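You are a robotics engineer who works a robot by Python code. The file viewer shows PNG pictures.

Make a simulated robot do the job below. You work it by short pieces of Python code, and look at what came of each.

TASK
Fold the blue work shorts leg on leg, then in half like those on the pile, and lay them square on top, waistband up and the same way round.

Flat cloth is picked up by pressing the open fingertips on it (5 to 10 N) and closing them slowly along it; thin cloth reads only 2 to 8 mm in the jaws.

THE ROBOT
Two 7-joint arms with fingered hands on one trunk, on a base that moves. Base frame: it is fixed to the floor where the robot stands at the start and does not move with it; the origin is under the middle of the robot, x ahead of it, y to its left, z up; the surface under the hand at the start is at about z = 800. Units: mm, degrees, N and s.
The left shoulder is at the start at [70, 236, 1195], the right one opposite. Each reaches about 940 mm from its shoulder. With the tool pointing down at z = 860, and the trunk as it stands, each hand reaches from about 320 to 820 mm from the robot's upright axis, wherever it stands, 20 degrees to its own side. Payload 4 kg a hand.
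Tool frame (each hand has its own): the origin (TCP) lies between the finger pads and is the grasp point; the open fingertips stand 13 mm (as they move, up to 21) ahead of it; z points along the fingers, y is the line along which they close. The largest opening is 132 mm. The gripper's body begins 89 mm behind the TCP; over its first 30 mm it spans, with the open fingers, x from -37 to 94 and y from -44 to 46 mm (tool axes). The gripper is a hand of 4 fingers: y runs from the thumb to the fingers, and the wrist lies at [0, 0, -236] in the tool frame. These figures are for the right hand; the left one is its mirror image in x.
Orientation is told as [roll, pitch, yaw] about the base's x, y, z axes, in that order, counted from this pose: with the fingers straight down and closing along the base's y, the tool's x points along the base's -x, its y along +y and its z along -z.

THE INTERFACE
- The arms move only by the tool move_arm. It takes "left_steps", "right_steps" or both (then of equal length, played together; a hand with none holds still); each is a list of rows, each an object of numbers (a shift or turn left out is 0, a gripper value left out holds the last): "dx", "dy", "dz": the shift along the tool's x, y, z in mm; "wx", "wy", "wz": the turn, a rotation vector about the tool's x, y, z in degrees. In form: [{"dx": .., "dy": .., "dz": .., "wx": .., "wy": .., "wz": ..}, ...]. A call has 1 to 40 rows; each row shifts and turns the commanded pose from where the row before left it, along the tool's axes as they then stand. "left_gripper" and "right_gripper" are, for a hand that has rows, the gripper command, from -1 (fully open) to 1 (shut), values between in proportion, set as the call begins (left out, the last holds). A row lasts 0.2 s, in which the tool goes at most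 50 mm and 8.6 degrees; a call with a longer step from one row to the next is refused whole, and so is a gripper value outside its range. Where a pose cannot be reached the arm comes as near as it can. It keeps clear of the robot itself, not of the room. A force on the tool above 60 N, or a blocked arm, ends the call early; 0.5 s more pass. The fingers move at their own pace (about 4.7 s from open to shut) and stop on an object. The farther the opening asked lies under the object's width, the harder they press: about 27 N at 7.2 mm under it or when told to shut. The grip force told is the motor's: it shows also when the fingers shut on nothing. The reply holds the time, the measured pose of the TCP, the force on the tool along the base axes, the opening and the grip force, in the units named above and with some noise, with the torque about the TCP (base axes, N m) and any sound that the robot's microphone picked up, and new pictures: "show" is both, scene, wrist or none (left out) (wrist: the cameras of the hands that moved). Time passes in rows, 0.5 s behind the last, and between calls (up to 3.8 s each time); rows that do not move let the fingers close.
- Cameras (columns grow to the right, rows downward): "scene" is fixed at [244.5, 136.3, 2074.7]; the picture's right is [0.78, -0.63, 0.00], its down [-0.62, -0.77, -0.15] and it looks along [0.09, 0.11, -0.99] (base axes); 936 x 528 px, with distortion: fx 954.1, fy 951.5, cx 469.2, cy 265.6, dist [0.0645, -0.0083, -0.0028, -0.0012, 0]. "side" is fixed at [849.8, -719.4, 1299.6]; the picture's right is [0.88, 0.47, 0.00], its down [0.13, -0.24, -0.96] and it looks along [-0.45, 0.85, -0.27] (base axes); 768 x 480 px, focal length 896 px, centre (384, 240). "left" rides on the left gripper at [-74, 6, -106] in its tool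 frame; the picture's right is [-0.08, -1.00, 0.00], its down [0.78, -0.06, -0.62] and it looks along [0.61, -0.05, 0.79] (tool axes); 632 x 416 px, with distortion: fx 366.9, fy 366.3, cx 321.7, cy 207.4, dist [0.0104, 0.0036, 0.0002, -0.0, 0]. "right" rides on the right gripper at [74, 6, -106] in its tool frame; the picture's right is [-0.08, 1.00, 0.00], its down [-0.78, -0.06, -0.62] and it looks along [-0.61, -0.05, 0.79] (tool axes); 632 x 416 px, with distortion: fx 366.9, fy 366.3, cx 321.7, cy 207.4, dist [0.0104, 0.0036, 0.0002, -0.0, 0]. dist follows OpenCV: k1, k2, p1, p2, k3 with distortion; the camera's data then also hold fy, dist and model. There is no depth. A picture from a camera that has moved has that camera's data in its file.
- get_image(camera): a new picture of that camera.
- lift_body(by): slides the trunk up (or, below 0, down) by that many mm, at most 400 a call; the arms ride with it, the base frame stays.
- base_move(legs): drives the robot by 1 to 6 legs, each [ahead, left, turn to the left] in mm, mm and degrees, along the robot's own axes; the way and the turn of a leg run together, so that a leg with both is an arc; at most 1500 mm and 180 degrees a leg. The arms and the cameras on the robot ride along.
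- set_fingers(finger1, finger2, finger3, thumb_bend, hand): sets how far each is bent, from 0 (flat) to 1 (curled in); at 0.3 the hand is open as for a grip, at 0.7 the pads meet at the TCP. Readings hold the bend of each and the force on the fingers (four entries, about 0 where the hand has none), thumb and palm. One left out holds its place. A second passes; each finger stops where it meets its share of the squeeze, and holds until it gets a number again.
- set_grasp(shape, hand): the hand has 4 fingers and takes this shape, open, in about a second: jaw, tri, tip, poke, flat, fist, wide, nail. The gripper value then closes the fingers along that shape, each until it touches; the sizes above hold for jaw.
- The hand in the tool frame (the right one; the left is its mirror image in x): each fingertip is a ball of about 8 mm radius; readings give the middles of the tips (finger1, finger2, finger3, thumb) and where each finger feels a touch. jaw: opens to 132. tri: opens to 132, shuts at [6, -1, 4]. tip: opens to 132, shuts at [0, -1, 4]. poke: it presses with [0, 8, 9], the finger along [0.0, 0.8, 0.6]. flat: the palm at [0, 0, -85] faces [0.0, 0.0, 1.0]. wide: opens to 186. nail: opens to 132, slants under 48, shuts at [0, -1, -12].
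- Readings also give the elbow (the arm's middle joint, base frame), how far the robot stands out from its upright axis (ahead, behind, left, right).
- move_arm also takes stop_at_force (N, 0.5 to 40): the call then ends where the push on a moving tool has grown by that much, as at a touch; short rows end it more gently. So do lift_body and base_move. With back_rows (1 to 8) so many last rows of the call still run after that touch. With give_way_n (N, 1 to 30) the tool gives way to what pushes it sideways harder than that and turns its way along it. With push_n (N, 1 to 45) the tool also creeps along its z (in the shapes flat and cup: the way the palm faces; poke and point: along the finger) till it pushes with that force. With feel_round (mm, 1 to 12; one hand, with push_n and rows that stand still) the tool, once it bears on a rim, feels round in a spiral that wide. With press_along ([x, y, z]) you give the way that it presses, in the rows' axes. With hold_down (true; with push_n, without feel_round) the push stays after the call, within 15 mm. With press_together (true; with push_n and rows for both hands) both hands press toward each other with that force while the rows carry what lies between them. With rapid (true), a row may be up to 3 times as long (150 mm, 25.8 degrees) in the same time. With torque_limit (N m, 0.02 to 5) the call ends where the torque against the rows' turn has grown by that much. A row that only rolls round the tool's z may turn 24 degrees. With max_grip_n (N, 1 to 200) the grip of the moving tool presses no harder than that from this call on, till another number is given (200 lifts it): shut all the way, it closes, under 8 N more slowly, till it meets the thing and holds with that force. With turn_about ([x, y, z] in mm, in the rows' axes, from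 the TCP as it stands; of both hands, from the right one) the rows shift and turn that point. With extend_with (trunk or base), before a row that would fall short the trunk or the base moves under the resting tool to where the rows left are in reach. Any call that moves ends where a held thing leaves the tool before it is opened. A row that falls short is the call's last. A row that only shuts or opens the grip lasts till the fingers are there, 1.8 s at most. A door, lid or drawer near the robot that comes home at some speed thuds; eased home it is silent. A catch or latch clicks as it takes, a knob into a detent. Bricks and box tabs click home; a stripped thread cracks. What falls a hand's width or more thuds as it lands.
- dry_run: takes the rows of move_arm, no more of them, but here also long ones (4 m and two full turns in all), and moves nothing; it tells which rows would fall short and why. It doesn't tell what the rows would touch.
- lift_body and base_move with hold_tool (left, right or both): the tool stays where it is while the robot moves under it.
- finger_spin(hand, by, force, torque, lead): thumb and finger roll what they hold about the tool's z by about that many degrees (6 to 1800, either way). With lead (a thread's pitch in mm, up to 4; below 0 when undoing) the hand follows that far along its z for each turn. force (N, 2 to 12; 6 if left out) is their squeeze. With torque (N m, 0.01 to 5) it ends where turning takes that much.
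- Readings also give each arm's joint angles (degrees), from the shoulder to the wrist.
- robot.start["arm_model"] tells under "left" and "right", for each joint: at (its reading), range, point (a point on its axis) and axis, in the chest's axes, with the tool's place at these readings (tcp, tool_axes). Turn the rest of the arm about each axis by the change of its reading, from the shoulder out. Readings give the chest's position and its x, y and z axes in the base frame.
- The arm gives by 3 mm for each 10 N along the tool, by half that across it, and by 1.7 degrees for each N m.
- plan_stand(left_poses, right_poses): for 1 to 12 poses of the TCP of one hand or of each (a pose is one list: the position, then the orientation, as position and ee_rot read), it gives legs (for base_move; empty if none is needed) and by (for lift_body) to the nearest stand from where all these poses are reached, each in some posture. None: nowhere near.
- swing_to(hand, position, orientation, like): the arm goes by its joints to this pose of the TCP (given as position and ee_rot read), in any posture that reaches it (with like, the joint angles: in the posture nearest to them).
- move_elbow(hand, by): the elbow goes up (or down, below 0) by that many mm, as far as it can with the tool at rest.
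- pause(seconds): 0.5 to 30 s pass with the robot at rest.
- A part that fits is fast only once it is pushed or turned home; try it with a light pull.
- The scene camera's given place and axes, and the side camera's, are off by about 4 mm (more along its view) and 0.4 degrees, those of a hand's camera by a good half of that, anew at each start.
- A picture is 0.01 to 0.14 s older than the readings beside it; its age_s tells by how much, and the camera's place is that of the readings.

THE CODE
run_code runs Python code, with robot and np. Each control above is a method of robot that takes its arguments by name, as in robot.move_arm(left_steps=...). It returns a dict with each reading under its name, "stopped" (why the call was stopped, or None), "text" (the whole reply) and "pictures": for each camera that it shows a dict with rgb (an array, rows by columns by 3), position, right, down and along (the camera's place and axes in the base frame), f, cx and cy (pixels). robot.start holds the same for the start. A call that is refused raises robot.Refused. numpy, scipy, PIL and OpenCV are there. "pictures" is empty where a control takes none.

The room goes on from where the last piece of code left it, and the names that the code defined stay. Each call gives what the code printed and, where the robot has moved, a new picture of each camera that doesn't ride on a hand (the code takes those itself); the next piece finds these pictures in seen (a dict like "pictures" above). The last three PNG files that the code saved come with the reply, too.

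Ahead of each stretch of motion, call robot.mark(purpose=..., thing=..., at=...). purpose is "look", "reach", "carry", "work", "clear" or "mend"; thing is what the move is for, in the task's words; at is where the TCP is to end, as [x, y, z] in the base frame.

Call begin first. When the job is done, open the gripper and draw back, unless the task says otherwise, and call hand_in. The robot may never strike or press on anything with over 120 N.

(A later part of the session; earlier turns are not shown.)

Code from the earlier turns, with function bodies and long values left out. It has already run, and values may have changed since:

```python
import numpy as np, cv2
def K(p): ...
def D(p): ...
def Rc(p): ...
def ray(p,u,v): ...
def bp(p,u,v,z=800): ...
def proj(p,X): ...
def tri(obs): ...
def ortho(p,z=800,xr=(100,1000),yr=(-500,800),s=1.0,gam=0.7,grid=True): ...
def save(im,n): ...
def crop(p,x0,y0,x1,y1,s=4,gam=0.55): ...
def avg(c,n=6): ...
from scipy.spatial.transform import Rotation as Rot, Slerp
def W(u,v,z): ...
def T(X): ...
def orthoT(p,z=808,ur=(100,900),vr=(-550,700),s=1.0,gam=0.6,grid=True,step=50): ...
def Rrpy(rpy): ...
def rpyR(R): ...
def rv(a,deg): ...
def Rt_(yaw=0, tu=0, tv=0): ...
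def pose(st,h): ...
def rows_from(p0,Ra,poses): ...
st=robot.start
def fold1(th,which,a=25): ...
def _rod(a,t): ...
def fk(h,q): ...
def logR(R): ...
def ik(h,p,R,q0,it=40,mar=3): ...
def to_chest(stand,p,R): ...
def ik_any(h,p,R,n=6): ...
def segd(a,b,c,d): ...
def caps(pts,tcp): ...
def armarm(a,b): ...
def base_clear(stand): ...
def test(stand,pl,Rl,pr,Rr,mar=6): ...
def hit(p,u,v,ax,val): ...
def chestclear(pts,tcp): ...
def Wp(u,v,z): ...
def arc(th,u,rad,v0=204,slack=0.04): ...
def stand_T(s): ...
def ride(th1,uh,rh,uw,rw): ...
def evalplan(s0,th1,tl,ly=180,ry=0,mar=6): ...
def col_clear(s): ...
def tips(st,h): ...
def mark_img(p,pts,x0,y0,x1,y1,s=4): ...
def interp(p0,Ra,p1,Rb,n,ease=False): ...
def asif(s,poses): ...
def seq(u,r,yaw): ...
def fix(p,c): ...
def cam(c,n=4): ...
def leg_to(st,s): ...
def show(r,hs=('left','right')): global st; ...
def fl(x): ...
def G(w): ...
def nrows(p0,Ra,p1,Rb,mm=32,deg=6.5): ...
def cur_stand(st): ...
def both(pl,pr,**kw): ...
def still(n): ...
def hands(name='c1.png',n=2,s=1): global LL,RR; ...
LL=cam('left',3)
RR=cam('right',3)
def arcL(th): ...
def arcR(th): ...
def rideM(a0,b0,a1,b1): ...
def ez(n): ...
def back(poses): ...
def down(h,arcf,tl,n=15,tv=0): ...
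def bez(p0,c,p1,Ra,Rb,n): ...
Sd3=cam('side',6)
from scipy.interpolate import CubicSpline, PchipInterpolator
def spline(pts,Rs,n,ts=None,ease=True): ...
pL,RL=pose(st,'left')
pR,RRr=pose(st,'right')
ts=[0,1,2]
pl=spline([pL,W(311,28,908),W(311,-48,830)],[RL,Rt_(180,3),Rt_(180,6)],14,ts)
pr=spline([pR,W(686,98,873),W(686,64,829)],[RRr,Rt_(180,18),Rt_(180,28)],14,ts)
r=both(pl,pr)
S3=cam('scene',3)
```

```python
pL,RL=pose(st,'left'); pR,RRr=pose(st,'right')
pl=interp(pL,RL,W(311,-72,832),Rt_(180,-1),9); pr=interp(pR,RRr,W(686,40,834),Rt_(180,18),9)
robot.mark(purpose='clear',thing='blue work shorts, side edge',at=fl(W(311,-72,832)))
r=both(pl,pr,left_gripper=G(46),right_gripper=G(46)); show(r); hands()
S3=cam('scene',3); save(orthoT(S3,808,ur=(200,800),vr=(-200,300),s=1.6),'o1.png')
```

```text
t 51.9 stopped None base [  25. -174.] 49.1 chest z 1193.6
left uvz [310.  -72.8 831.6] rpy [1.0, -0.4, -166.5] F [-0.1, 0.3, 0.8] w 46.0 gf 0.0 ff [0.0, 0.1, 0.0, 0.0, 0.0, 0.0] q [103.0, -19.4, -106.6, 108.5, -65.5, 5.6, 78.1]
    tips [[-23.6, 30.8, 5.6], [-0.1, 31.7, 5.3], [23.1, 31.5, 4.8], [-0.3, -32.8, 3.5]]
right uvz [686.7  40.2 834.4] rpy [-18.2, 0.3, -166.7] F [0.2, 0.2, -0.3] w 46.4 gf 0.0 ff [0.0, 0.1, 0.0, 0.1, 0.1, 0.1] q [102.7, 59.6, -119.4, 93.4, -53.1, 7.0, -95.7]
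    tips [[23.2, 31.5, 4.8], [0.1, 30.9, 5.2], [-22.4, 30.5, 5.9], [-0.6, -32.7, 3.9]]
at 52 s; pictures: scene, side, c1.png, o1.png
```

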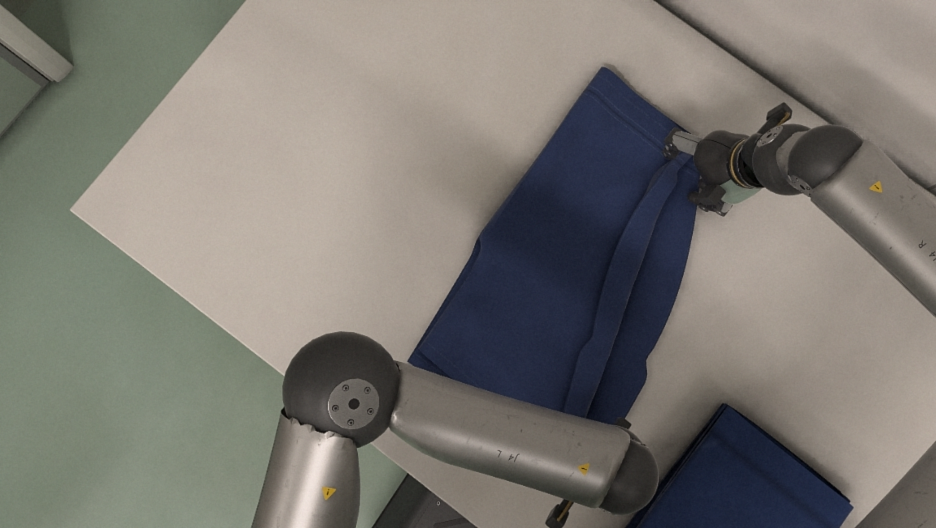

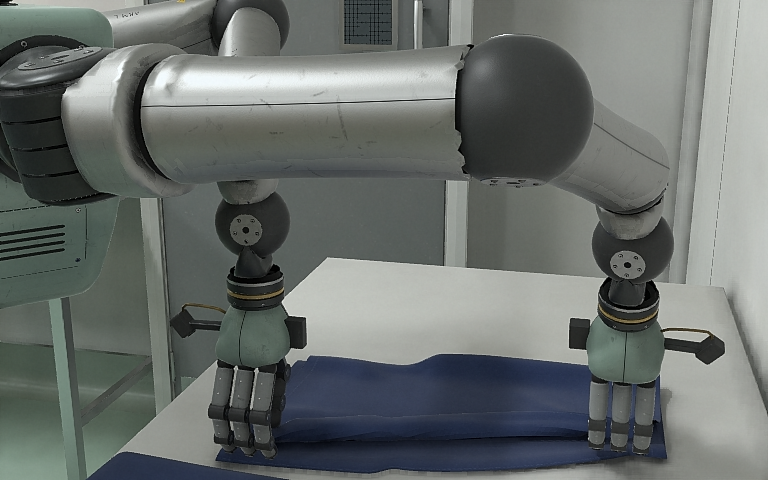

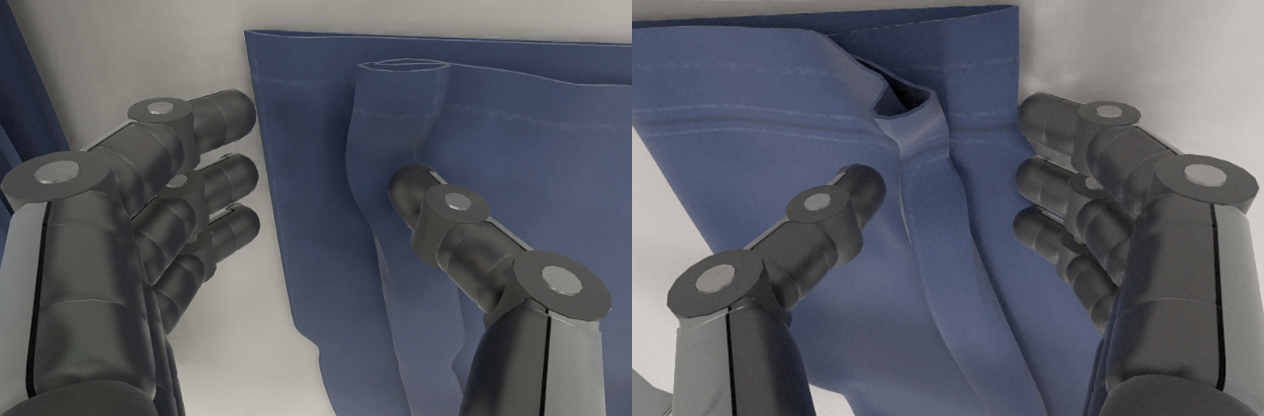

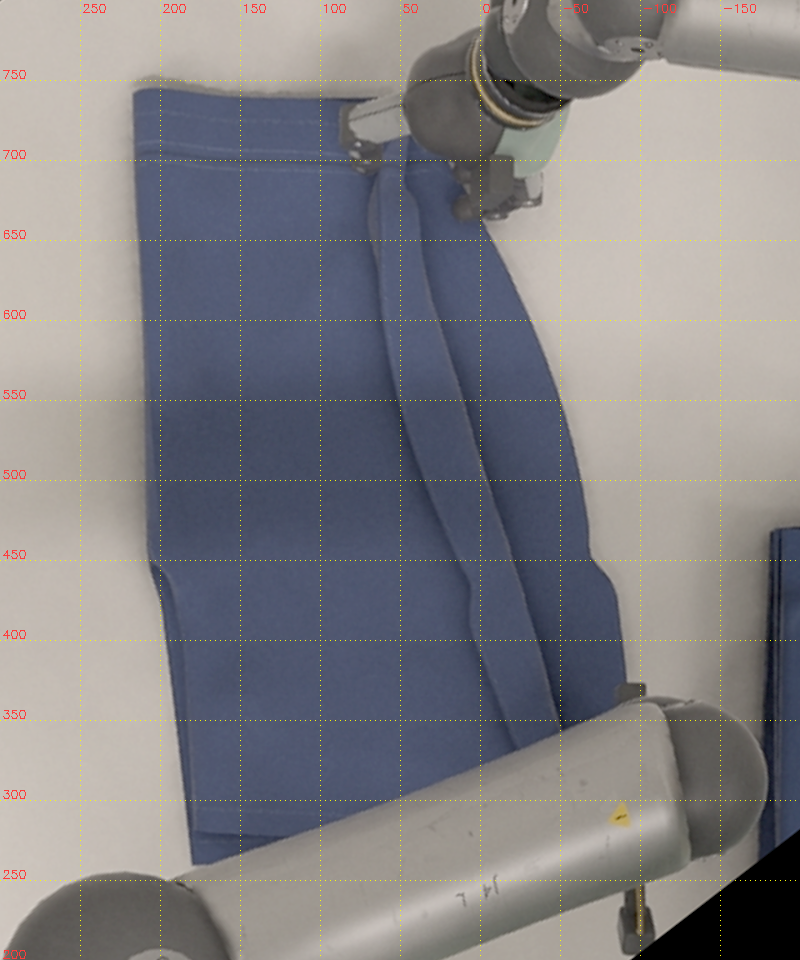

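```python
Sd3=cam('side',6)
save(crop(Sd3,200,340,690,480,3,0.45),'c1.png')
LL=cam('left',4); RR=cam('right',4)
save(np.hstack([crop(LL,230,10,500,416,2.4,0.5),crop(RR,170,0,440,406,2.4,0.5)]),'c2.png')
save(np.hstack([orthoT(LL,815,ur=(240,560),vr=(-130,90),s=3,step=20),orthoT(RR,815,ur=(440,760),vr=(-80,140),s=3,step=20)]),'o1.png')
print(np.array([T(x) for x in tips(st,'left')]).round(1)); print(np.array([T(x) for x in tips(st,'right')]).round(1))
```

```text
[[ 286.3 -103.7  826.7]
 [ 309.8 -104.6  826.9]
 [ 333.  -104.4  827.2]
 [ 309.7  -40.1  827.5]]
[[709.8  11.6 820.1]
 [686.7  12.4 819.8]
 [664.2  13.1 819.2]
 [686.2  72.4 840.9]]
at 52 s; pictures: c1.png, c2.png, o1.png
```

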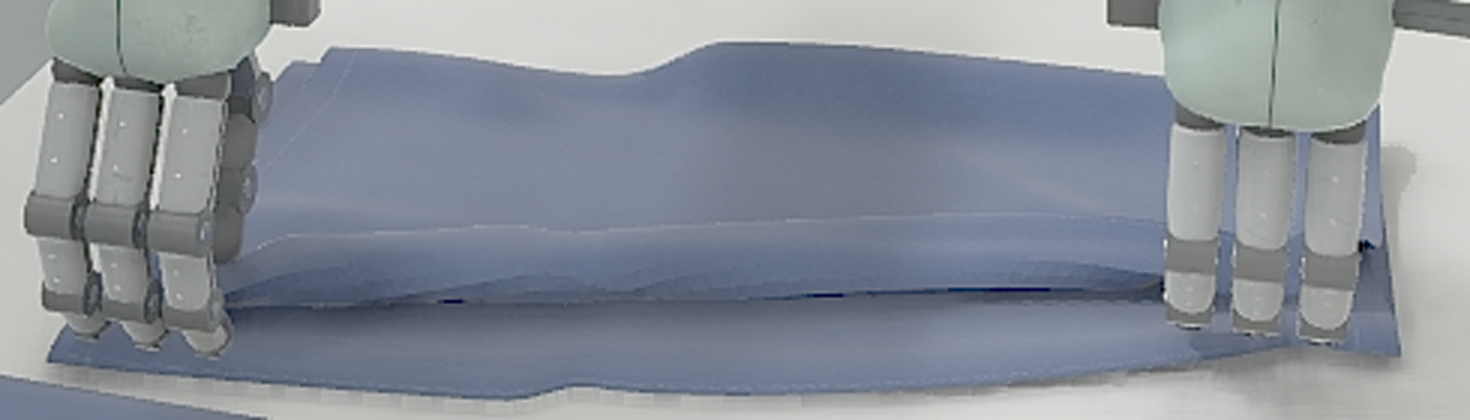

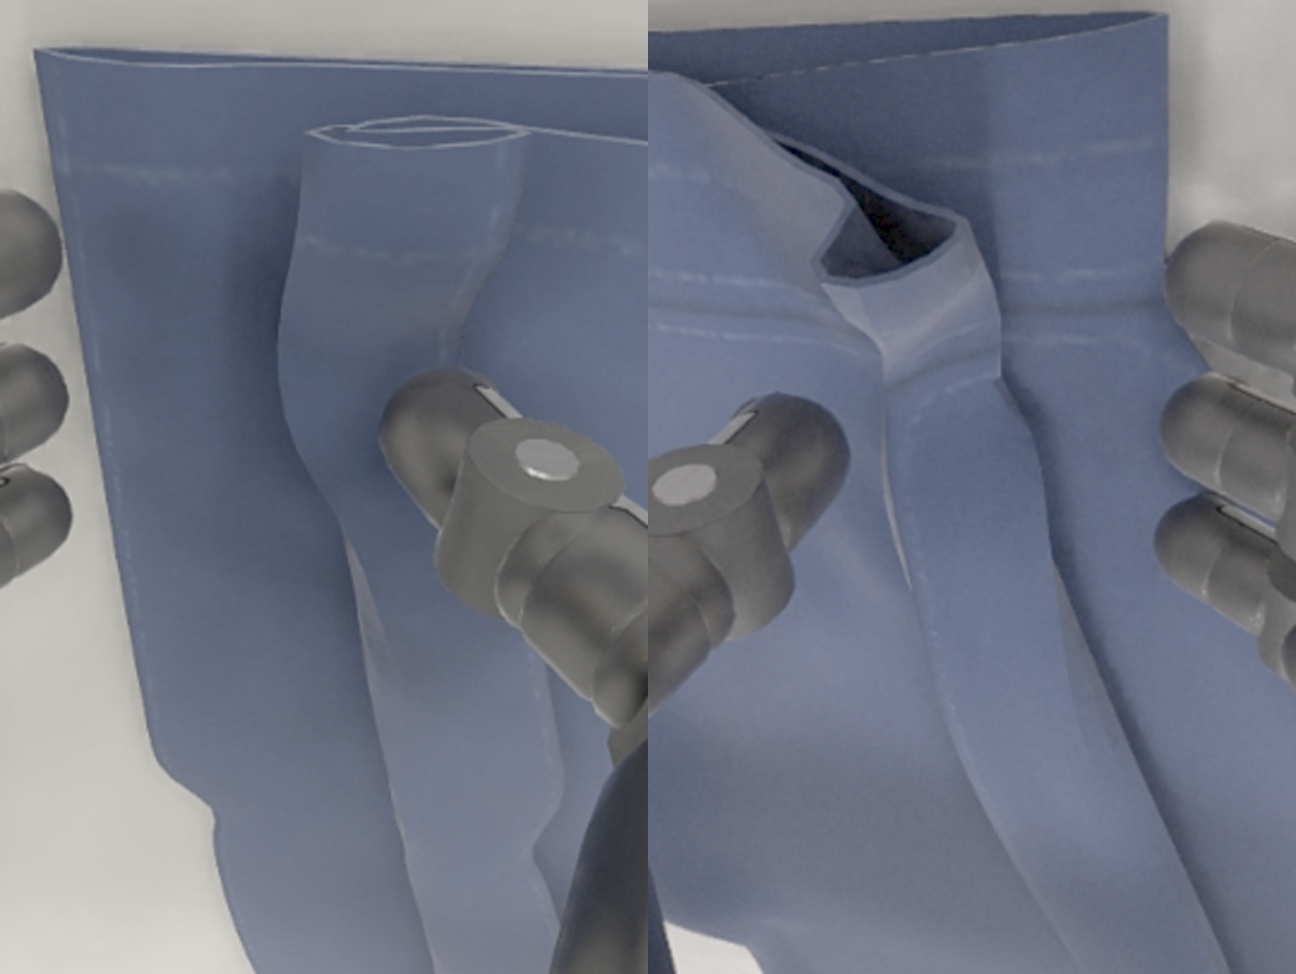

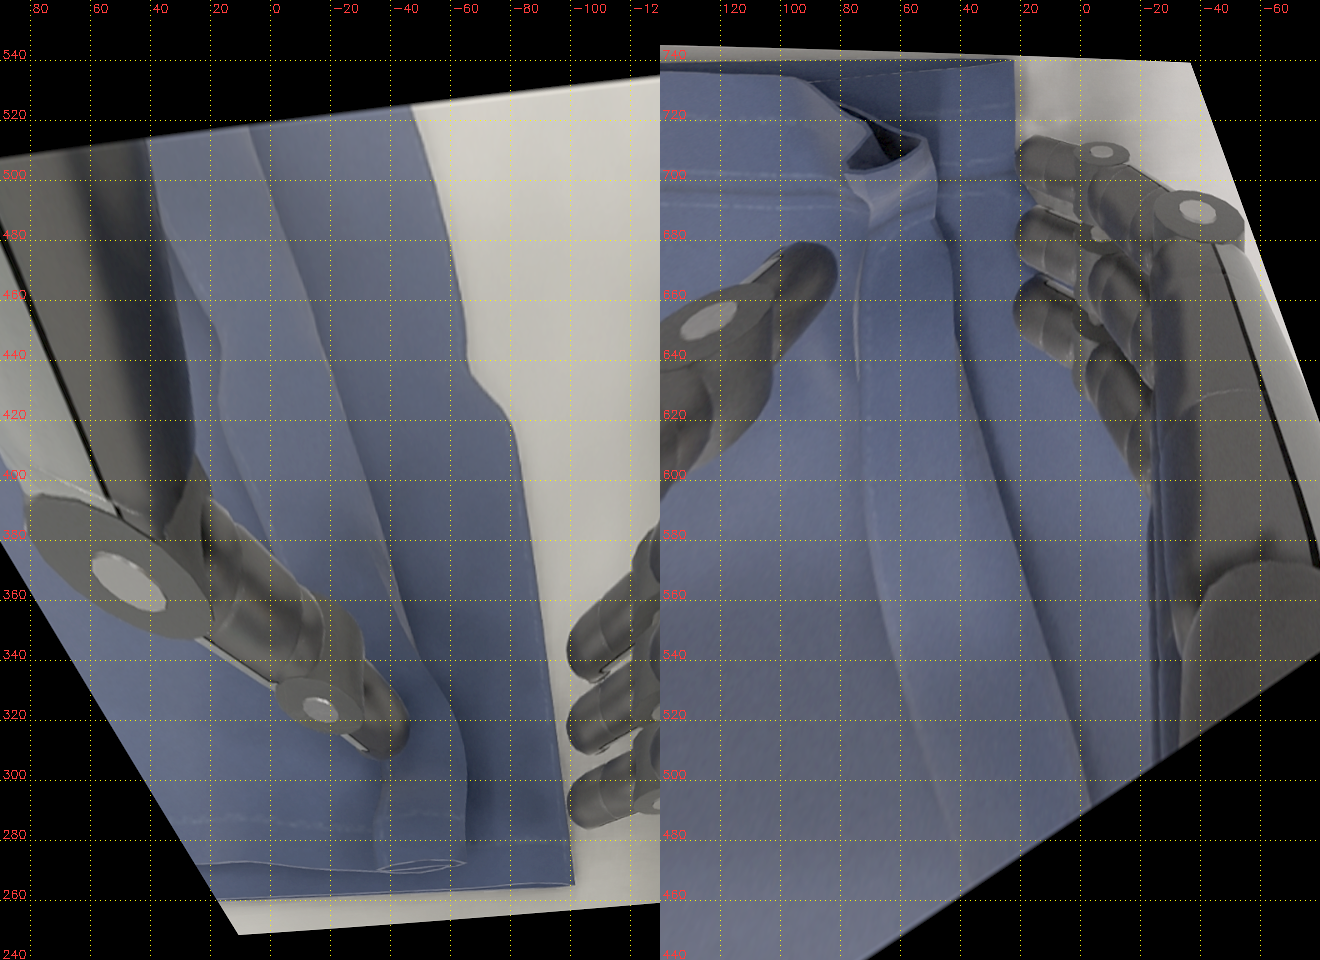

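```python
TB=np.array([0,-32.8,3.7])
def thumb_path(h,pts,tilts,n,ts=None,yaws=None):
    p0,Ra=pose(st,h); Rs=[Ra]+[Rt_(180 if yaws is None else yaws[i],t) for i,t in enumerate(tilts)]
    ps=spline([p0+Ra@TB]+pts,Rs,n,ts)
    return [(p-R@TB,R) for p,R in ps]
ts=[0,1,1.8,3.2,4.8]
pl=thumb_path('left',[W(312,-19,828),W(312,-20,817),W(311,-62,817),W(309,-108,818)],[-3,-4,-9,-18],20,ts)
pr=thumb_path('right',[W(686,88,830),W(686,84,817.5),W(690,48,817),W(695,6,818)],[5,-3,-5,-6],20,ts)
robot.mark(purpose='work',thing='smooth out the curled side edge of the blue work shorts',at=fl(pl[-1][0]))
r=both(pl,pr); show(r); hands()
S3=cam('scene',3); save(orthoT(S3,808,ur=(200,800),vr=(-200,300),s=1.6),'o1.png')
```

```text
t 56.5 stopped None base [  25. -174.] 49.1 chest z 1193.0
left uvz [ 308.9 -136.7  831.7] rpy [17.7, 0.2, -166.4] F [-0.4, 2.1, 0.7] w 45.6 gf 0.1 ff [0.6, 0.4, 0.5, 0.0, 0.1, 0.1] q [95.6, -14.2, -105.2, 109.8, -55.6, 4.0, 74.6]
    tips [[-23.1, 29.6, 5.0], [0.5, 29.7, 5.0], [23.1, 31.5, 4.8], [-0.3, -32.8, 3.5]]
right uvz [696.  -25.8 825.8] rpy [6.2, 0.0, -166.4] F [-0.6, 0.6, -0.2] w 46.4 gf 0.1 ff [0.0, 0.0, 0.1, 0.1, 0.1, 0.0] q [104.8, 46.9, -125.8, 82.5, -72.8, 12.2, -97.1]
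    tips [[23.2, 31.5, 4.8], [0.1, 30.9, 5.2], [-22.4, 30.5, 5.9], [0.1, -32.0, 3.7]]
at 56 s; pictures: scene, side, c1.png, o1.png
```

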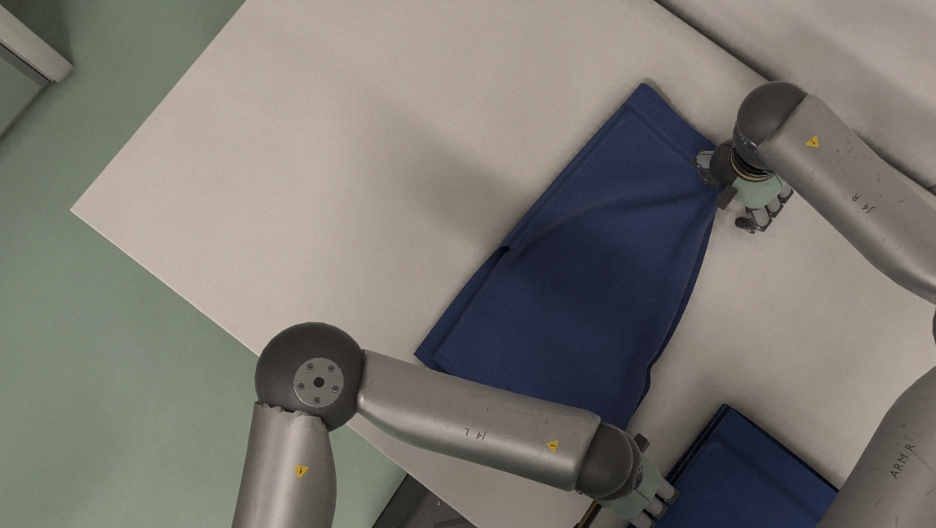

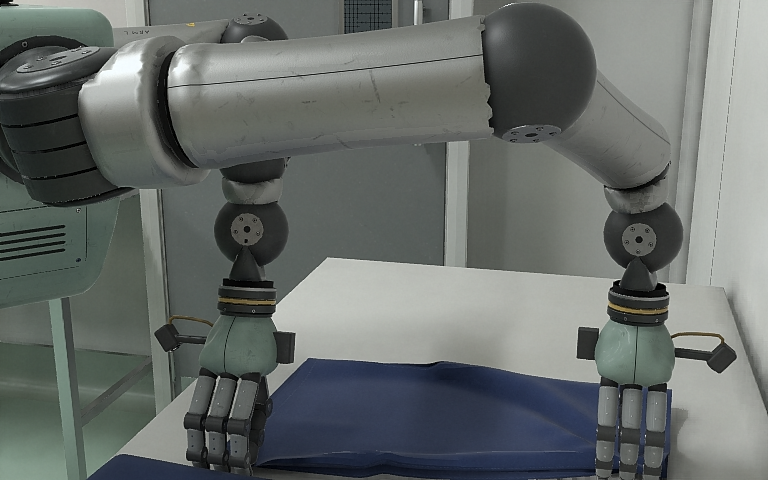

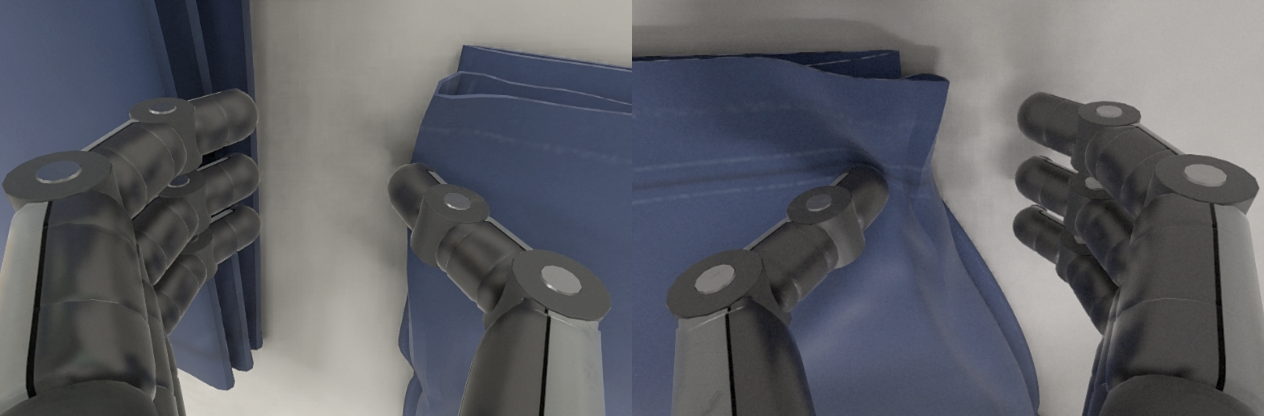

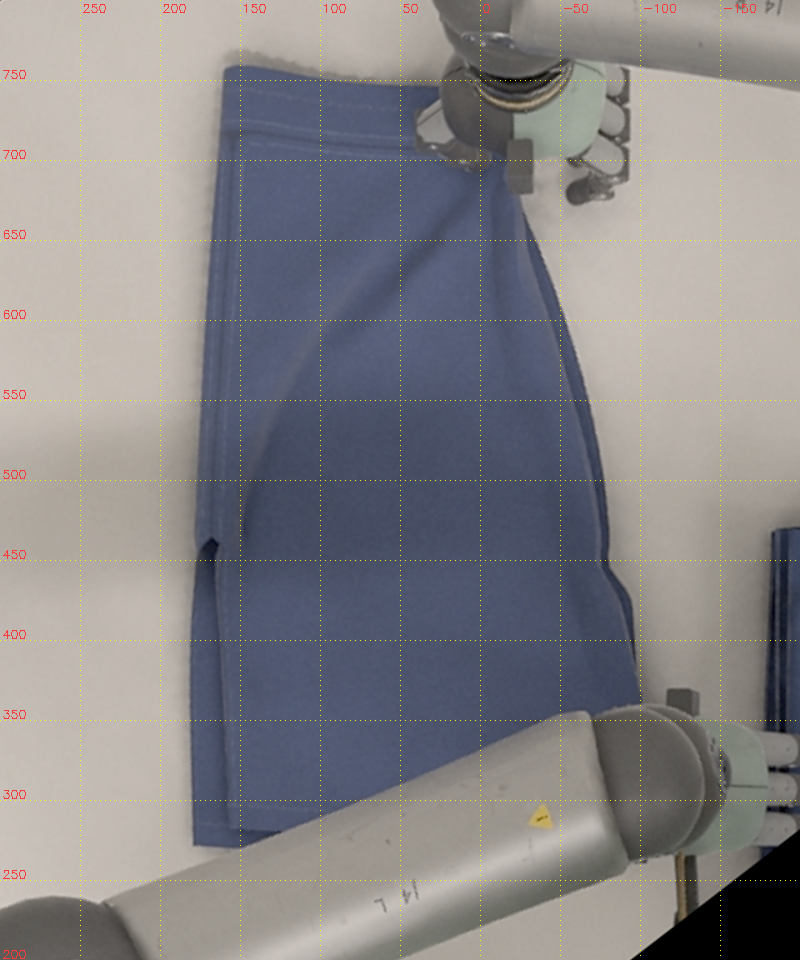

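```python
pL,RL=pose(st,'left'); pR,RRr=pose(st,'right')
pl=spline([pL,W(309,-126,872),W(300,-40,960),W(250,170,1010),W(192,365,1020)],[RL,Rt_(180,-16),Rt_(178,-8),Rt_(160,0),Rt_(139,0)],20,[0,1.0,2.3,3.9,5.5])
pr=spline([pR,W(696,-26,862),W(693,-30,950),W(686,-36,1020),W(680,-40,1050)],[RRr,Rt_(180,-6),Rt_(180,-3),Rt_(180,0),Rt_(180,0)],20,[0,1.0,2.3,3.9,5.5])
print(max(np.linalg.norm(a[0]-b[0]) for a,b in zip(pl,pl[1:])))
robot.mark(purpose='clear',thing='blue work shorts',at=fl(pl[-1][0]))
r=both(pl,pr,left_gripper=G(76),right_gripper=G(76)); show(r); hands()
S4=cam('scene',4); save(orthoT(S4,808,ur=(200,800),vr=(-420,300),s=1.6),'o1.png')
```

```text
55.35272766929273
Traceback (most recent call last):
  File "code31", line 7, in <module>
    r=both(pl,pr,left_gripper=G(76),right_gripper=G(76)); show(r); hands()
  File "code17", line 8, in both
    return robot.move_arm(**a,**kw)
           ~~~~~~~~~~~~~~^^^^^^^^^^
Refused: row 11 steps farther than a row can; nothing moved
at 56 s; pictures: scene, side
```

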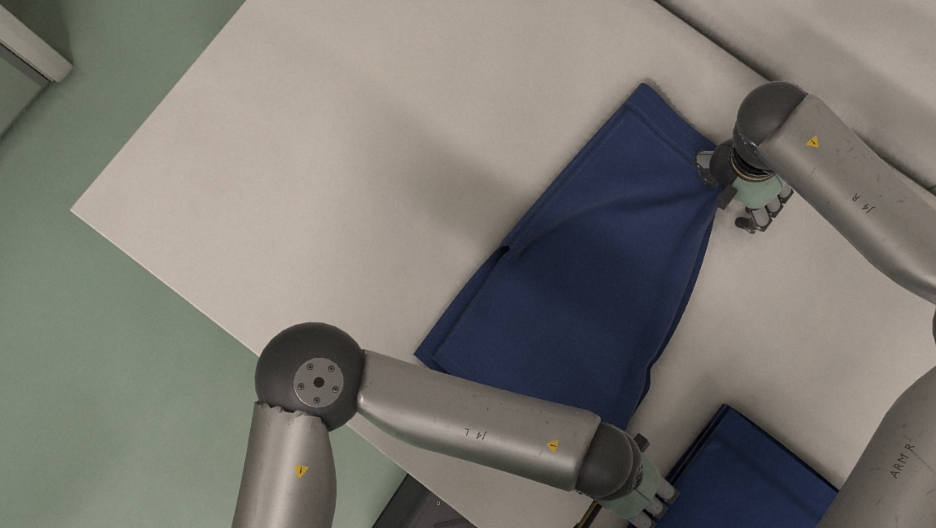

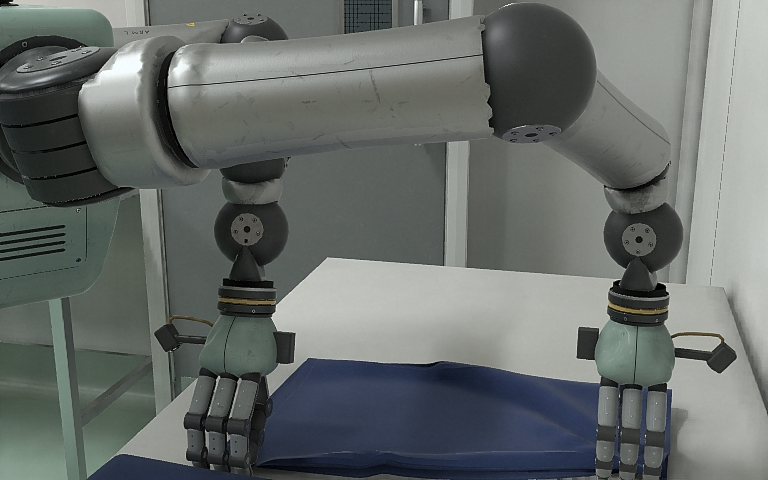

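```python
pl=spline([pL,W(309,-126,872),W(300,-40,960),W(250,170,1010),W(192,365,1020)],[RL,Rt_(180,-16),Rt_(178,-8),Rt_(160,0),Rt_(139,0)],24,[0,0.8,2.1,3.9,5.6])
pr=spline([pR,W(696,-26,862),W(693,-30,950),W(686,-36,1020),W(680,-40,1050)],[RRr,Rt_(180,-6),Rt_(180,-3),Rt_(180,0),Rt_(180,0)],24,[0,0.8,2.1,3.9,5.6])
print(max(np.linalg.norm(a[0]-b[0]) for a,b in zip(pl,pl[1:])))
robot.mark(purpose='clear',thing='blue work shorts',at=fl(pl[-1][0]))
r=both(pl,pr); show(r); hands()
S4=cam('scene',4); save(orthoT(S4,808,ur=(200,800),vr=(-420,300),s=1.6),'o1.png')
```

```text
41.3991707395312
t 61.8 stopped None base [  25. -174.] 49.1 chest z 1193.6
left uvz [ 191.6  366.4 1017.3] rpy [0.5, 0.0, 152.6] F [-0.3, 0.5, 0.2] w 46.0 gf 0.1 ff [0.0, 0.1, 0.1, 0.0, 0.0, 0.0] q [133.2, 36.1, -127.1, 106.0, -72.2, 30.2, -26.7]
    tips [[-23.2, 31.4, 4.6], [0.0, 31.1, 4.8], [23.1, 31.5, 4.8], [0.0, -32.9, 4.4]]
right uvz [ 679.6  -40.1 1049.9] rpy [0.2, -0.3, -166.4] F [-0.1, 0.0, -0.2] w 47.2 gf 0.1 ff [0.1, 0.0, 0.1, 0.0, 0.1, 0.1] q [140.7, 47.7, -138.7, 91.9, -82.4, 31.3, -98.9]
    tips [[23.2, 31.5, 4.8], [0.1, 30.9, 5.2], [-22.4, 30.5, 5.9], [-0.2, -32.3, 3.4]]
at 62 s; pictures: scene, side, c1.png, o1.png
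```

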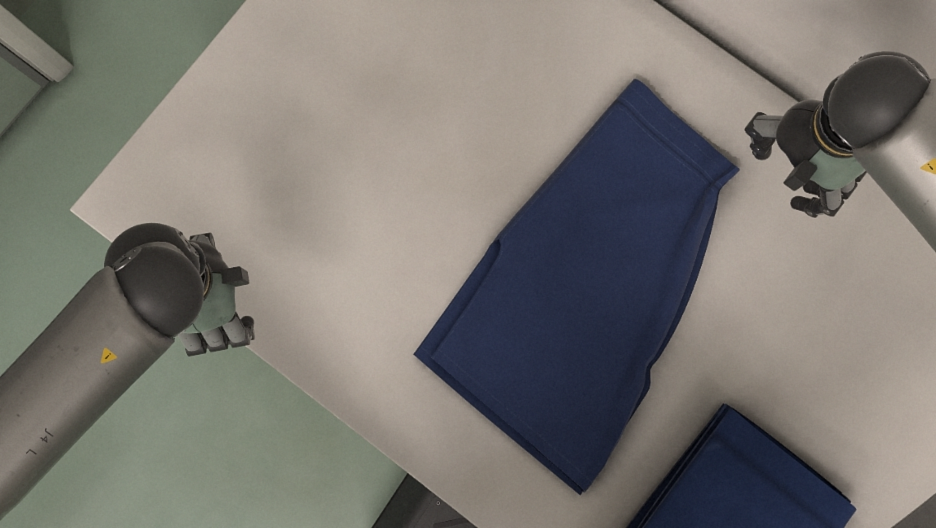

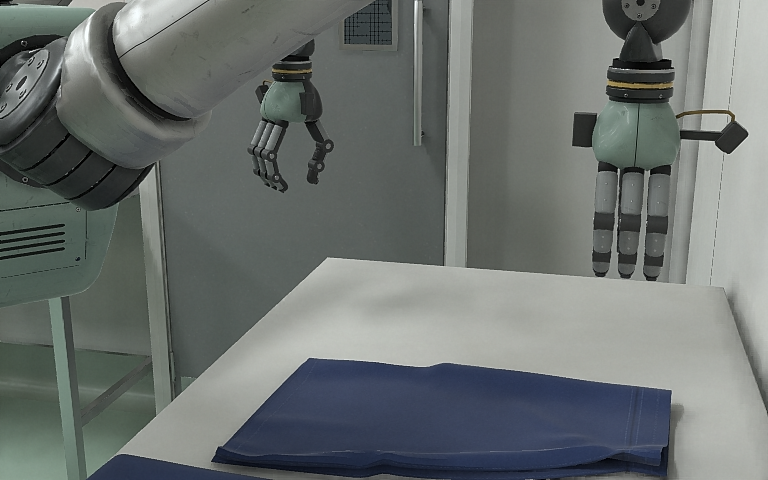

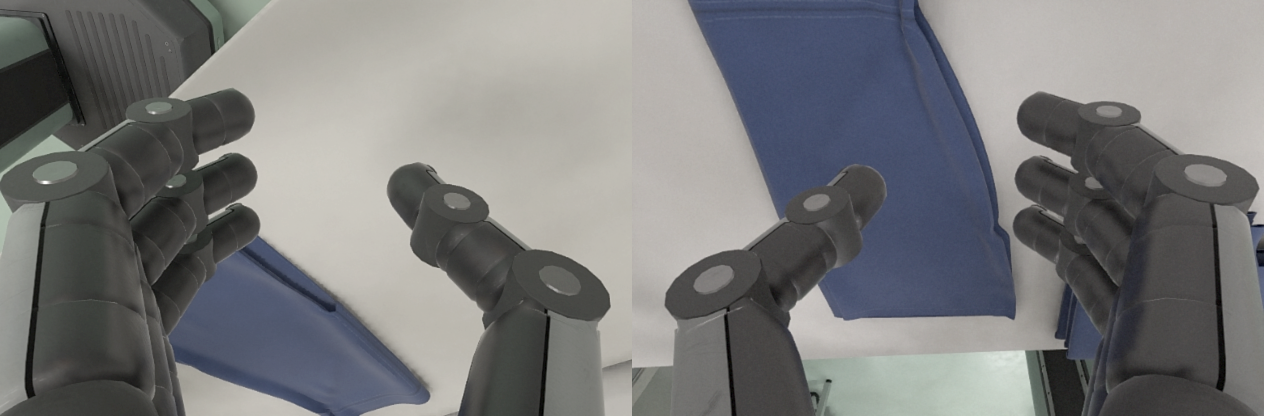

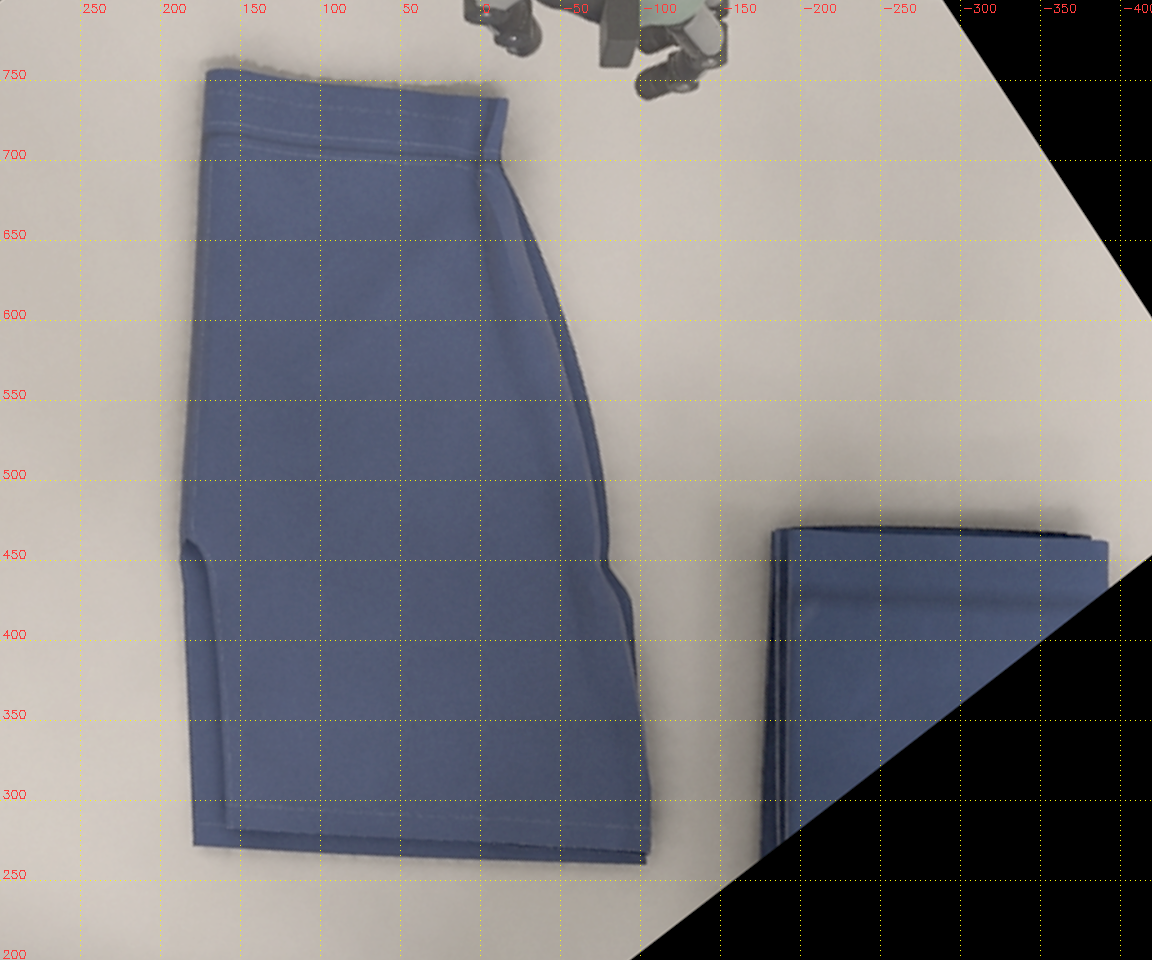

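```python
def chk(s,uvz,tv,dv=93,mar=4):
    r=test(s,W(uvz[0],uvz[1]+dv,uvz[2]),Rt_(90,0,tv),W(uvz[0],uvz[1]-dv,uvz[2]),Rt_(90,0,tv),mar)
    return None if r is None else (round(r[0]),round(r[1]),r[3].round().tolist())
for su in [-60,-100,-140]:
    print(su,[chk((su,57,0,0),x,0) for x in [(508,57,816),(508,57,1000),(500,57,1110)]])
for su in [-100,-140,-180]:
    print(su,[chk((su,-290,0,0),x,t) for x,t in [((490,-290,1110),0),((370,-290,990),-20),((240,-290,880),-45),((170,-290,920),-45)]])
s2=(-90,57,0,0)
leg=leg_to(st,(s2[0],s2[1],0.5)); print(leg)
robot.mark(purpose='reach',thing='blue work shorts, half-way line',at=fl(W(508,57,816)))
r=robot.base_move(legs=[leg]); show(r); hands()
save(orthoT(RR,850,ur=(150,560),vr=(-540,-80),s=2.4),'o1.png')
```

```text
-60 [(57, 233, [108.0, 10.0, -133.0, 86.0, -51.0, 20.0, -14.0]), (43, 219, [127.0, 12.0, -128.0, 89.0, -62.0, 36.0, -17.0]), (23, 208, [137.0, 10.0, -128.0, 84.0, -70.0, 49.0, -23.0])]
-100 [(49, 226, [106.0, 6.0, -136.0, 75.0, -50.0, 26.0, -18.0]), (31, 208, [125.0, 7.0, -132.0, 78.0, -61.0, 41.0, -22.0]), (7, 194, [135.0, 4.0, -134.0, 72.0, -69.0, 54.0, -30.0])]
-140 [(37, 219, [103.0, 1.0, -139.0, 62.0, -50.0, 33.0, -23.0]), (16, 197, [122.0, 1.0, -137.0, 65.0, -61.0, 48.0, -28.0]), (-11, 179, [131.0, -4.0, -143.0, 58.0, -67.0, 63.0, -36.0])]
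-100 [(11, 198, [136.0, 5.0, -132.0, 75.0, -69.0, 53.0, -28.0]), (66, 144, [131.0, 23.0, -118.0, 128.0, -63.0, 4.0, 12.0]), None, None]
-140 [(-7, 182, [132.0, -2.0, -140.0, 62.0, -68.0, 60.0, -34.0]), (66, 174, [130.0, 22.0, -120.0, 121.0, -62.0, 5.0, 5.0]), None, None]
-180 [None, (66, 197, [129.0, 20.0, -123.0, 113.0, -60.0, 7.0, -1.0]), None, None]
[-8.181220185624793, 265.73804559993596, -48.6]
t 64.5 stopped None base [-91.  56.] 0.2 chest z 1193.7
left uvz [ 430.   286.3 1018. ] rpy [0.2, 0.0, 103.6] F [0.3, -0.2, 0.4] w 46.0 gf 0.1 ff [0.1, 0.0, 0.0, 0.1, 0.0, 0.1] q [133.3, 36.2, -127.0, 106.2, -72.1, 30.0, -26.6]
    tips [[-23.2, 31.4, 4.6], [0.0, 31.1, 4.8], [23.1, 31.5, 4.8], [0.1, -31.6, 3.4]]
right uvz [ 442.6 -348.1 1049.4] rpy [0.2, -0.3, 144.6] F [-0.1, 0.0, -0.2] w 47.2 gf 0.0 ff [0.0, 0.0, 0.0, 0.0, 0.0, 0.0] q [140.6, 47.7, -138.7, 91.8, -82.4, 31.3, -98.9]
    tips [[23.2, 31.5, 4.8], [0.1, 30.9, 5.2], [-22.4, 30.5, 5.9], [-0.2, -32.3, 3.4]]
at 65 s; pictures: scene, side, c1.png, o1.png
```

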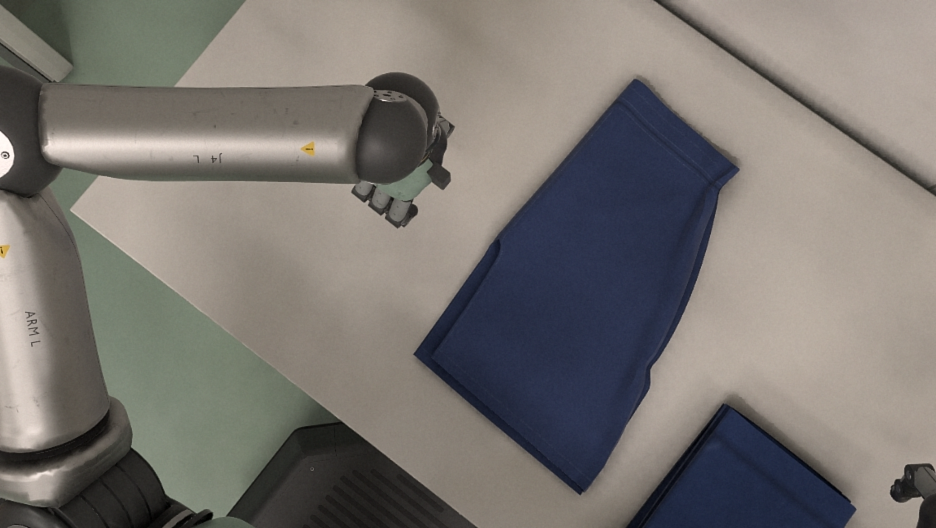

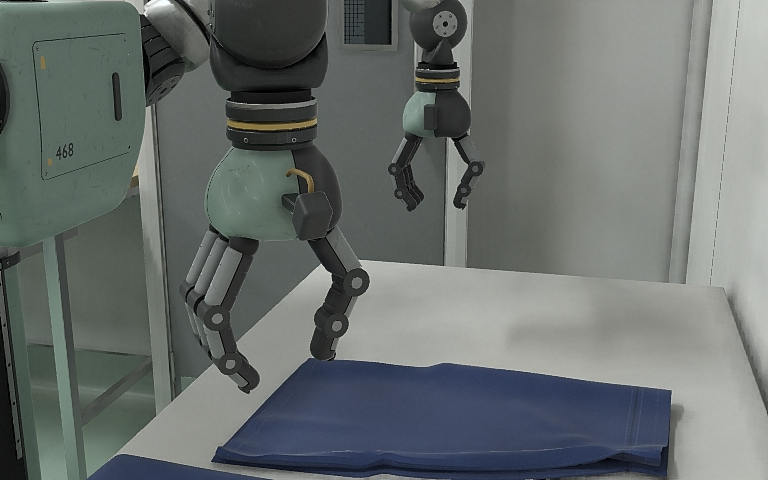

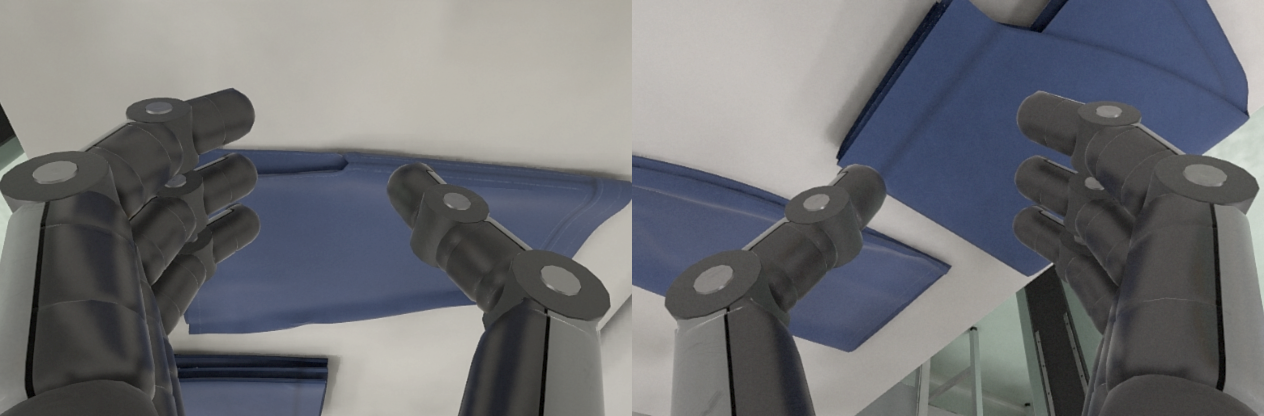

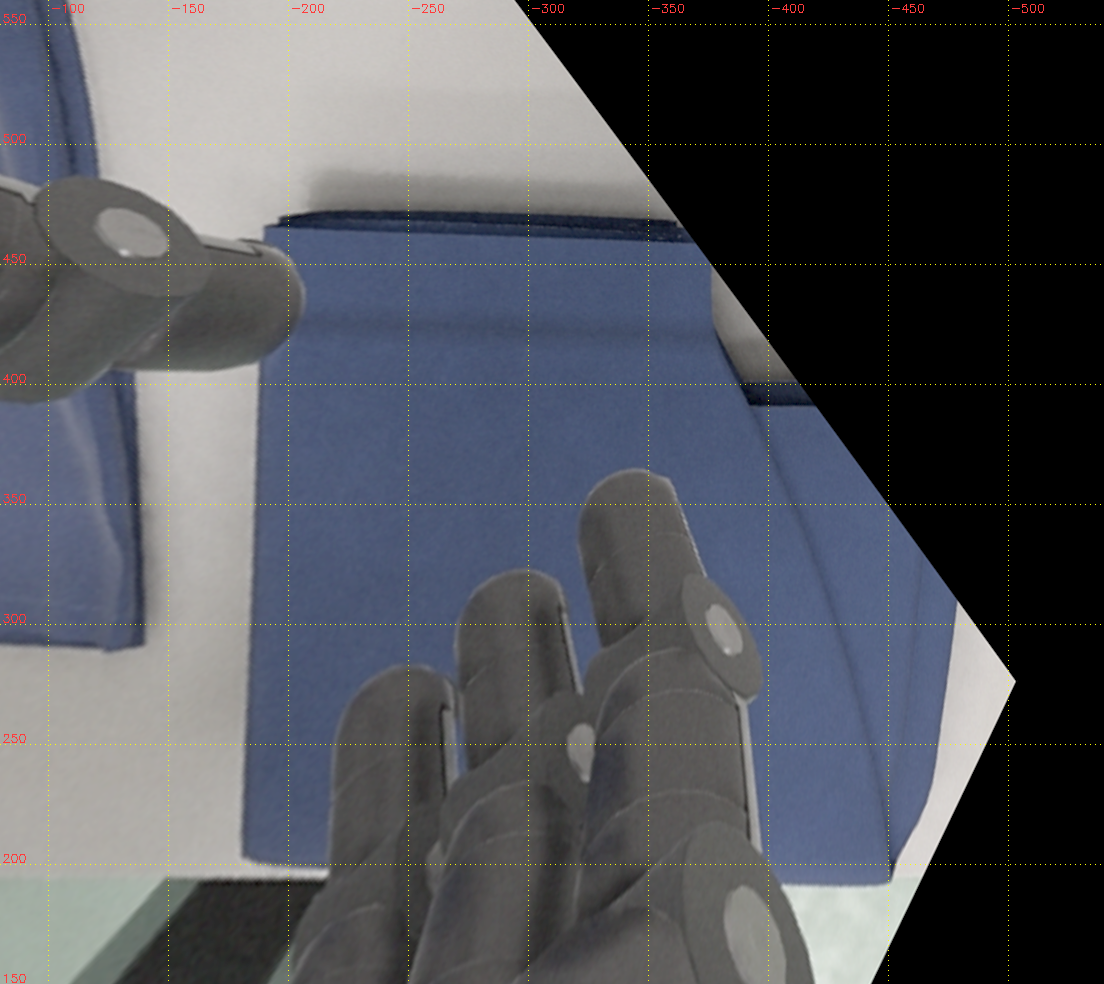

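```python
LL=cam('left',5); RR=cam('right',5); S5=cam('scene',6); Sd5=cam('side',6)
RRp,LLp=RR,LL
save(crop(RR,180,0,632,300,3,0.5),'c1.png')
save(np.hstack([crop(LL,160,336,360,416,4,0.45),crop(S5,700,390,780,470,4,0.45),crop(Sd5,80,400,160,480,4,0.45)]),'c2.png')
save(orthoT(S5,808,ur=(240,780),vr=(-140,220),s=2,step=20),'o1.png')
```

```text
at 65 s; pictures: c1.png, c2.png, o1.png
```

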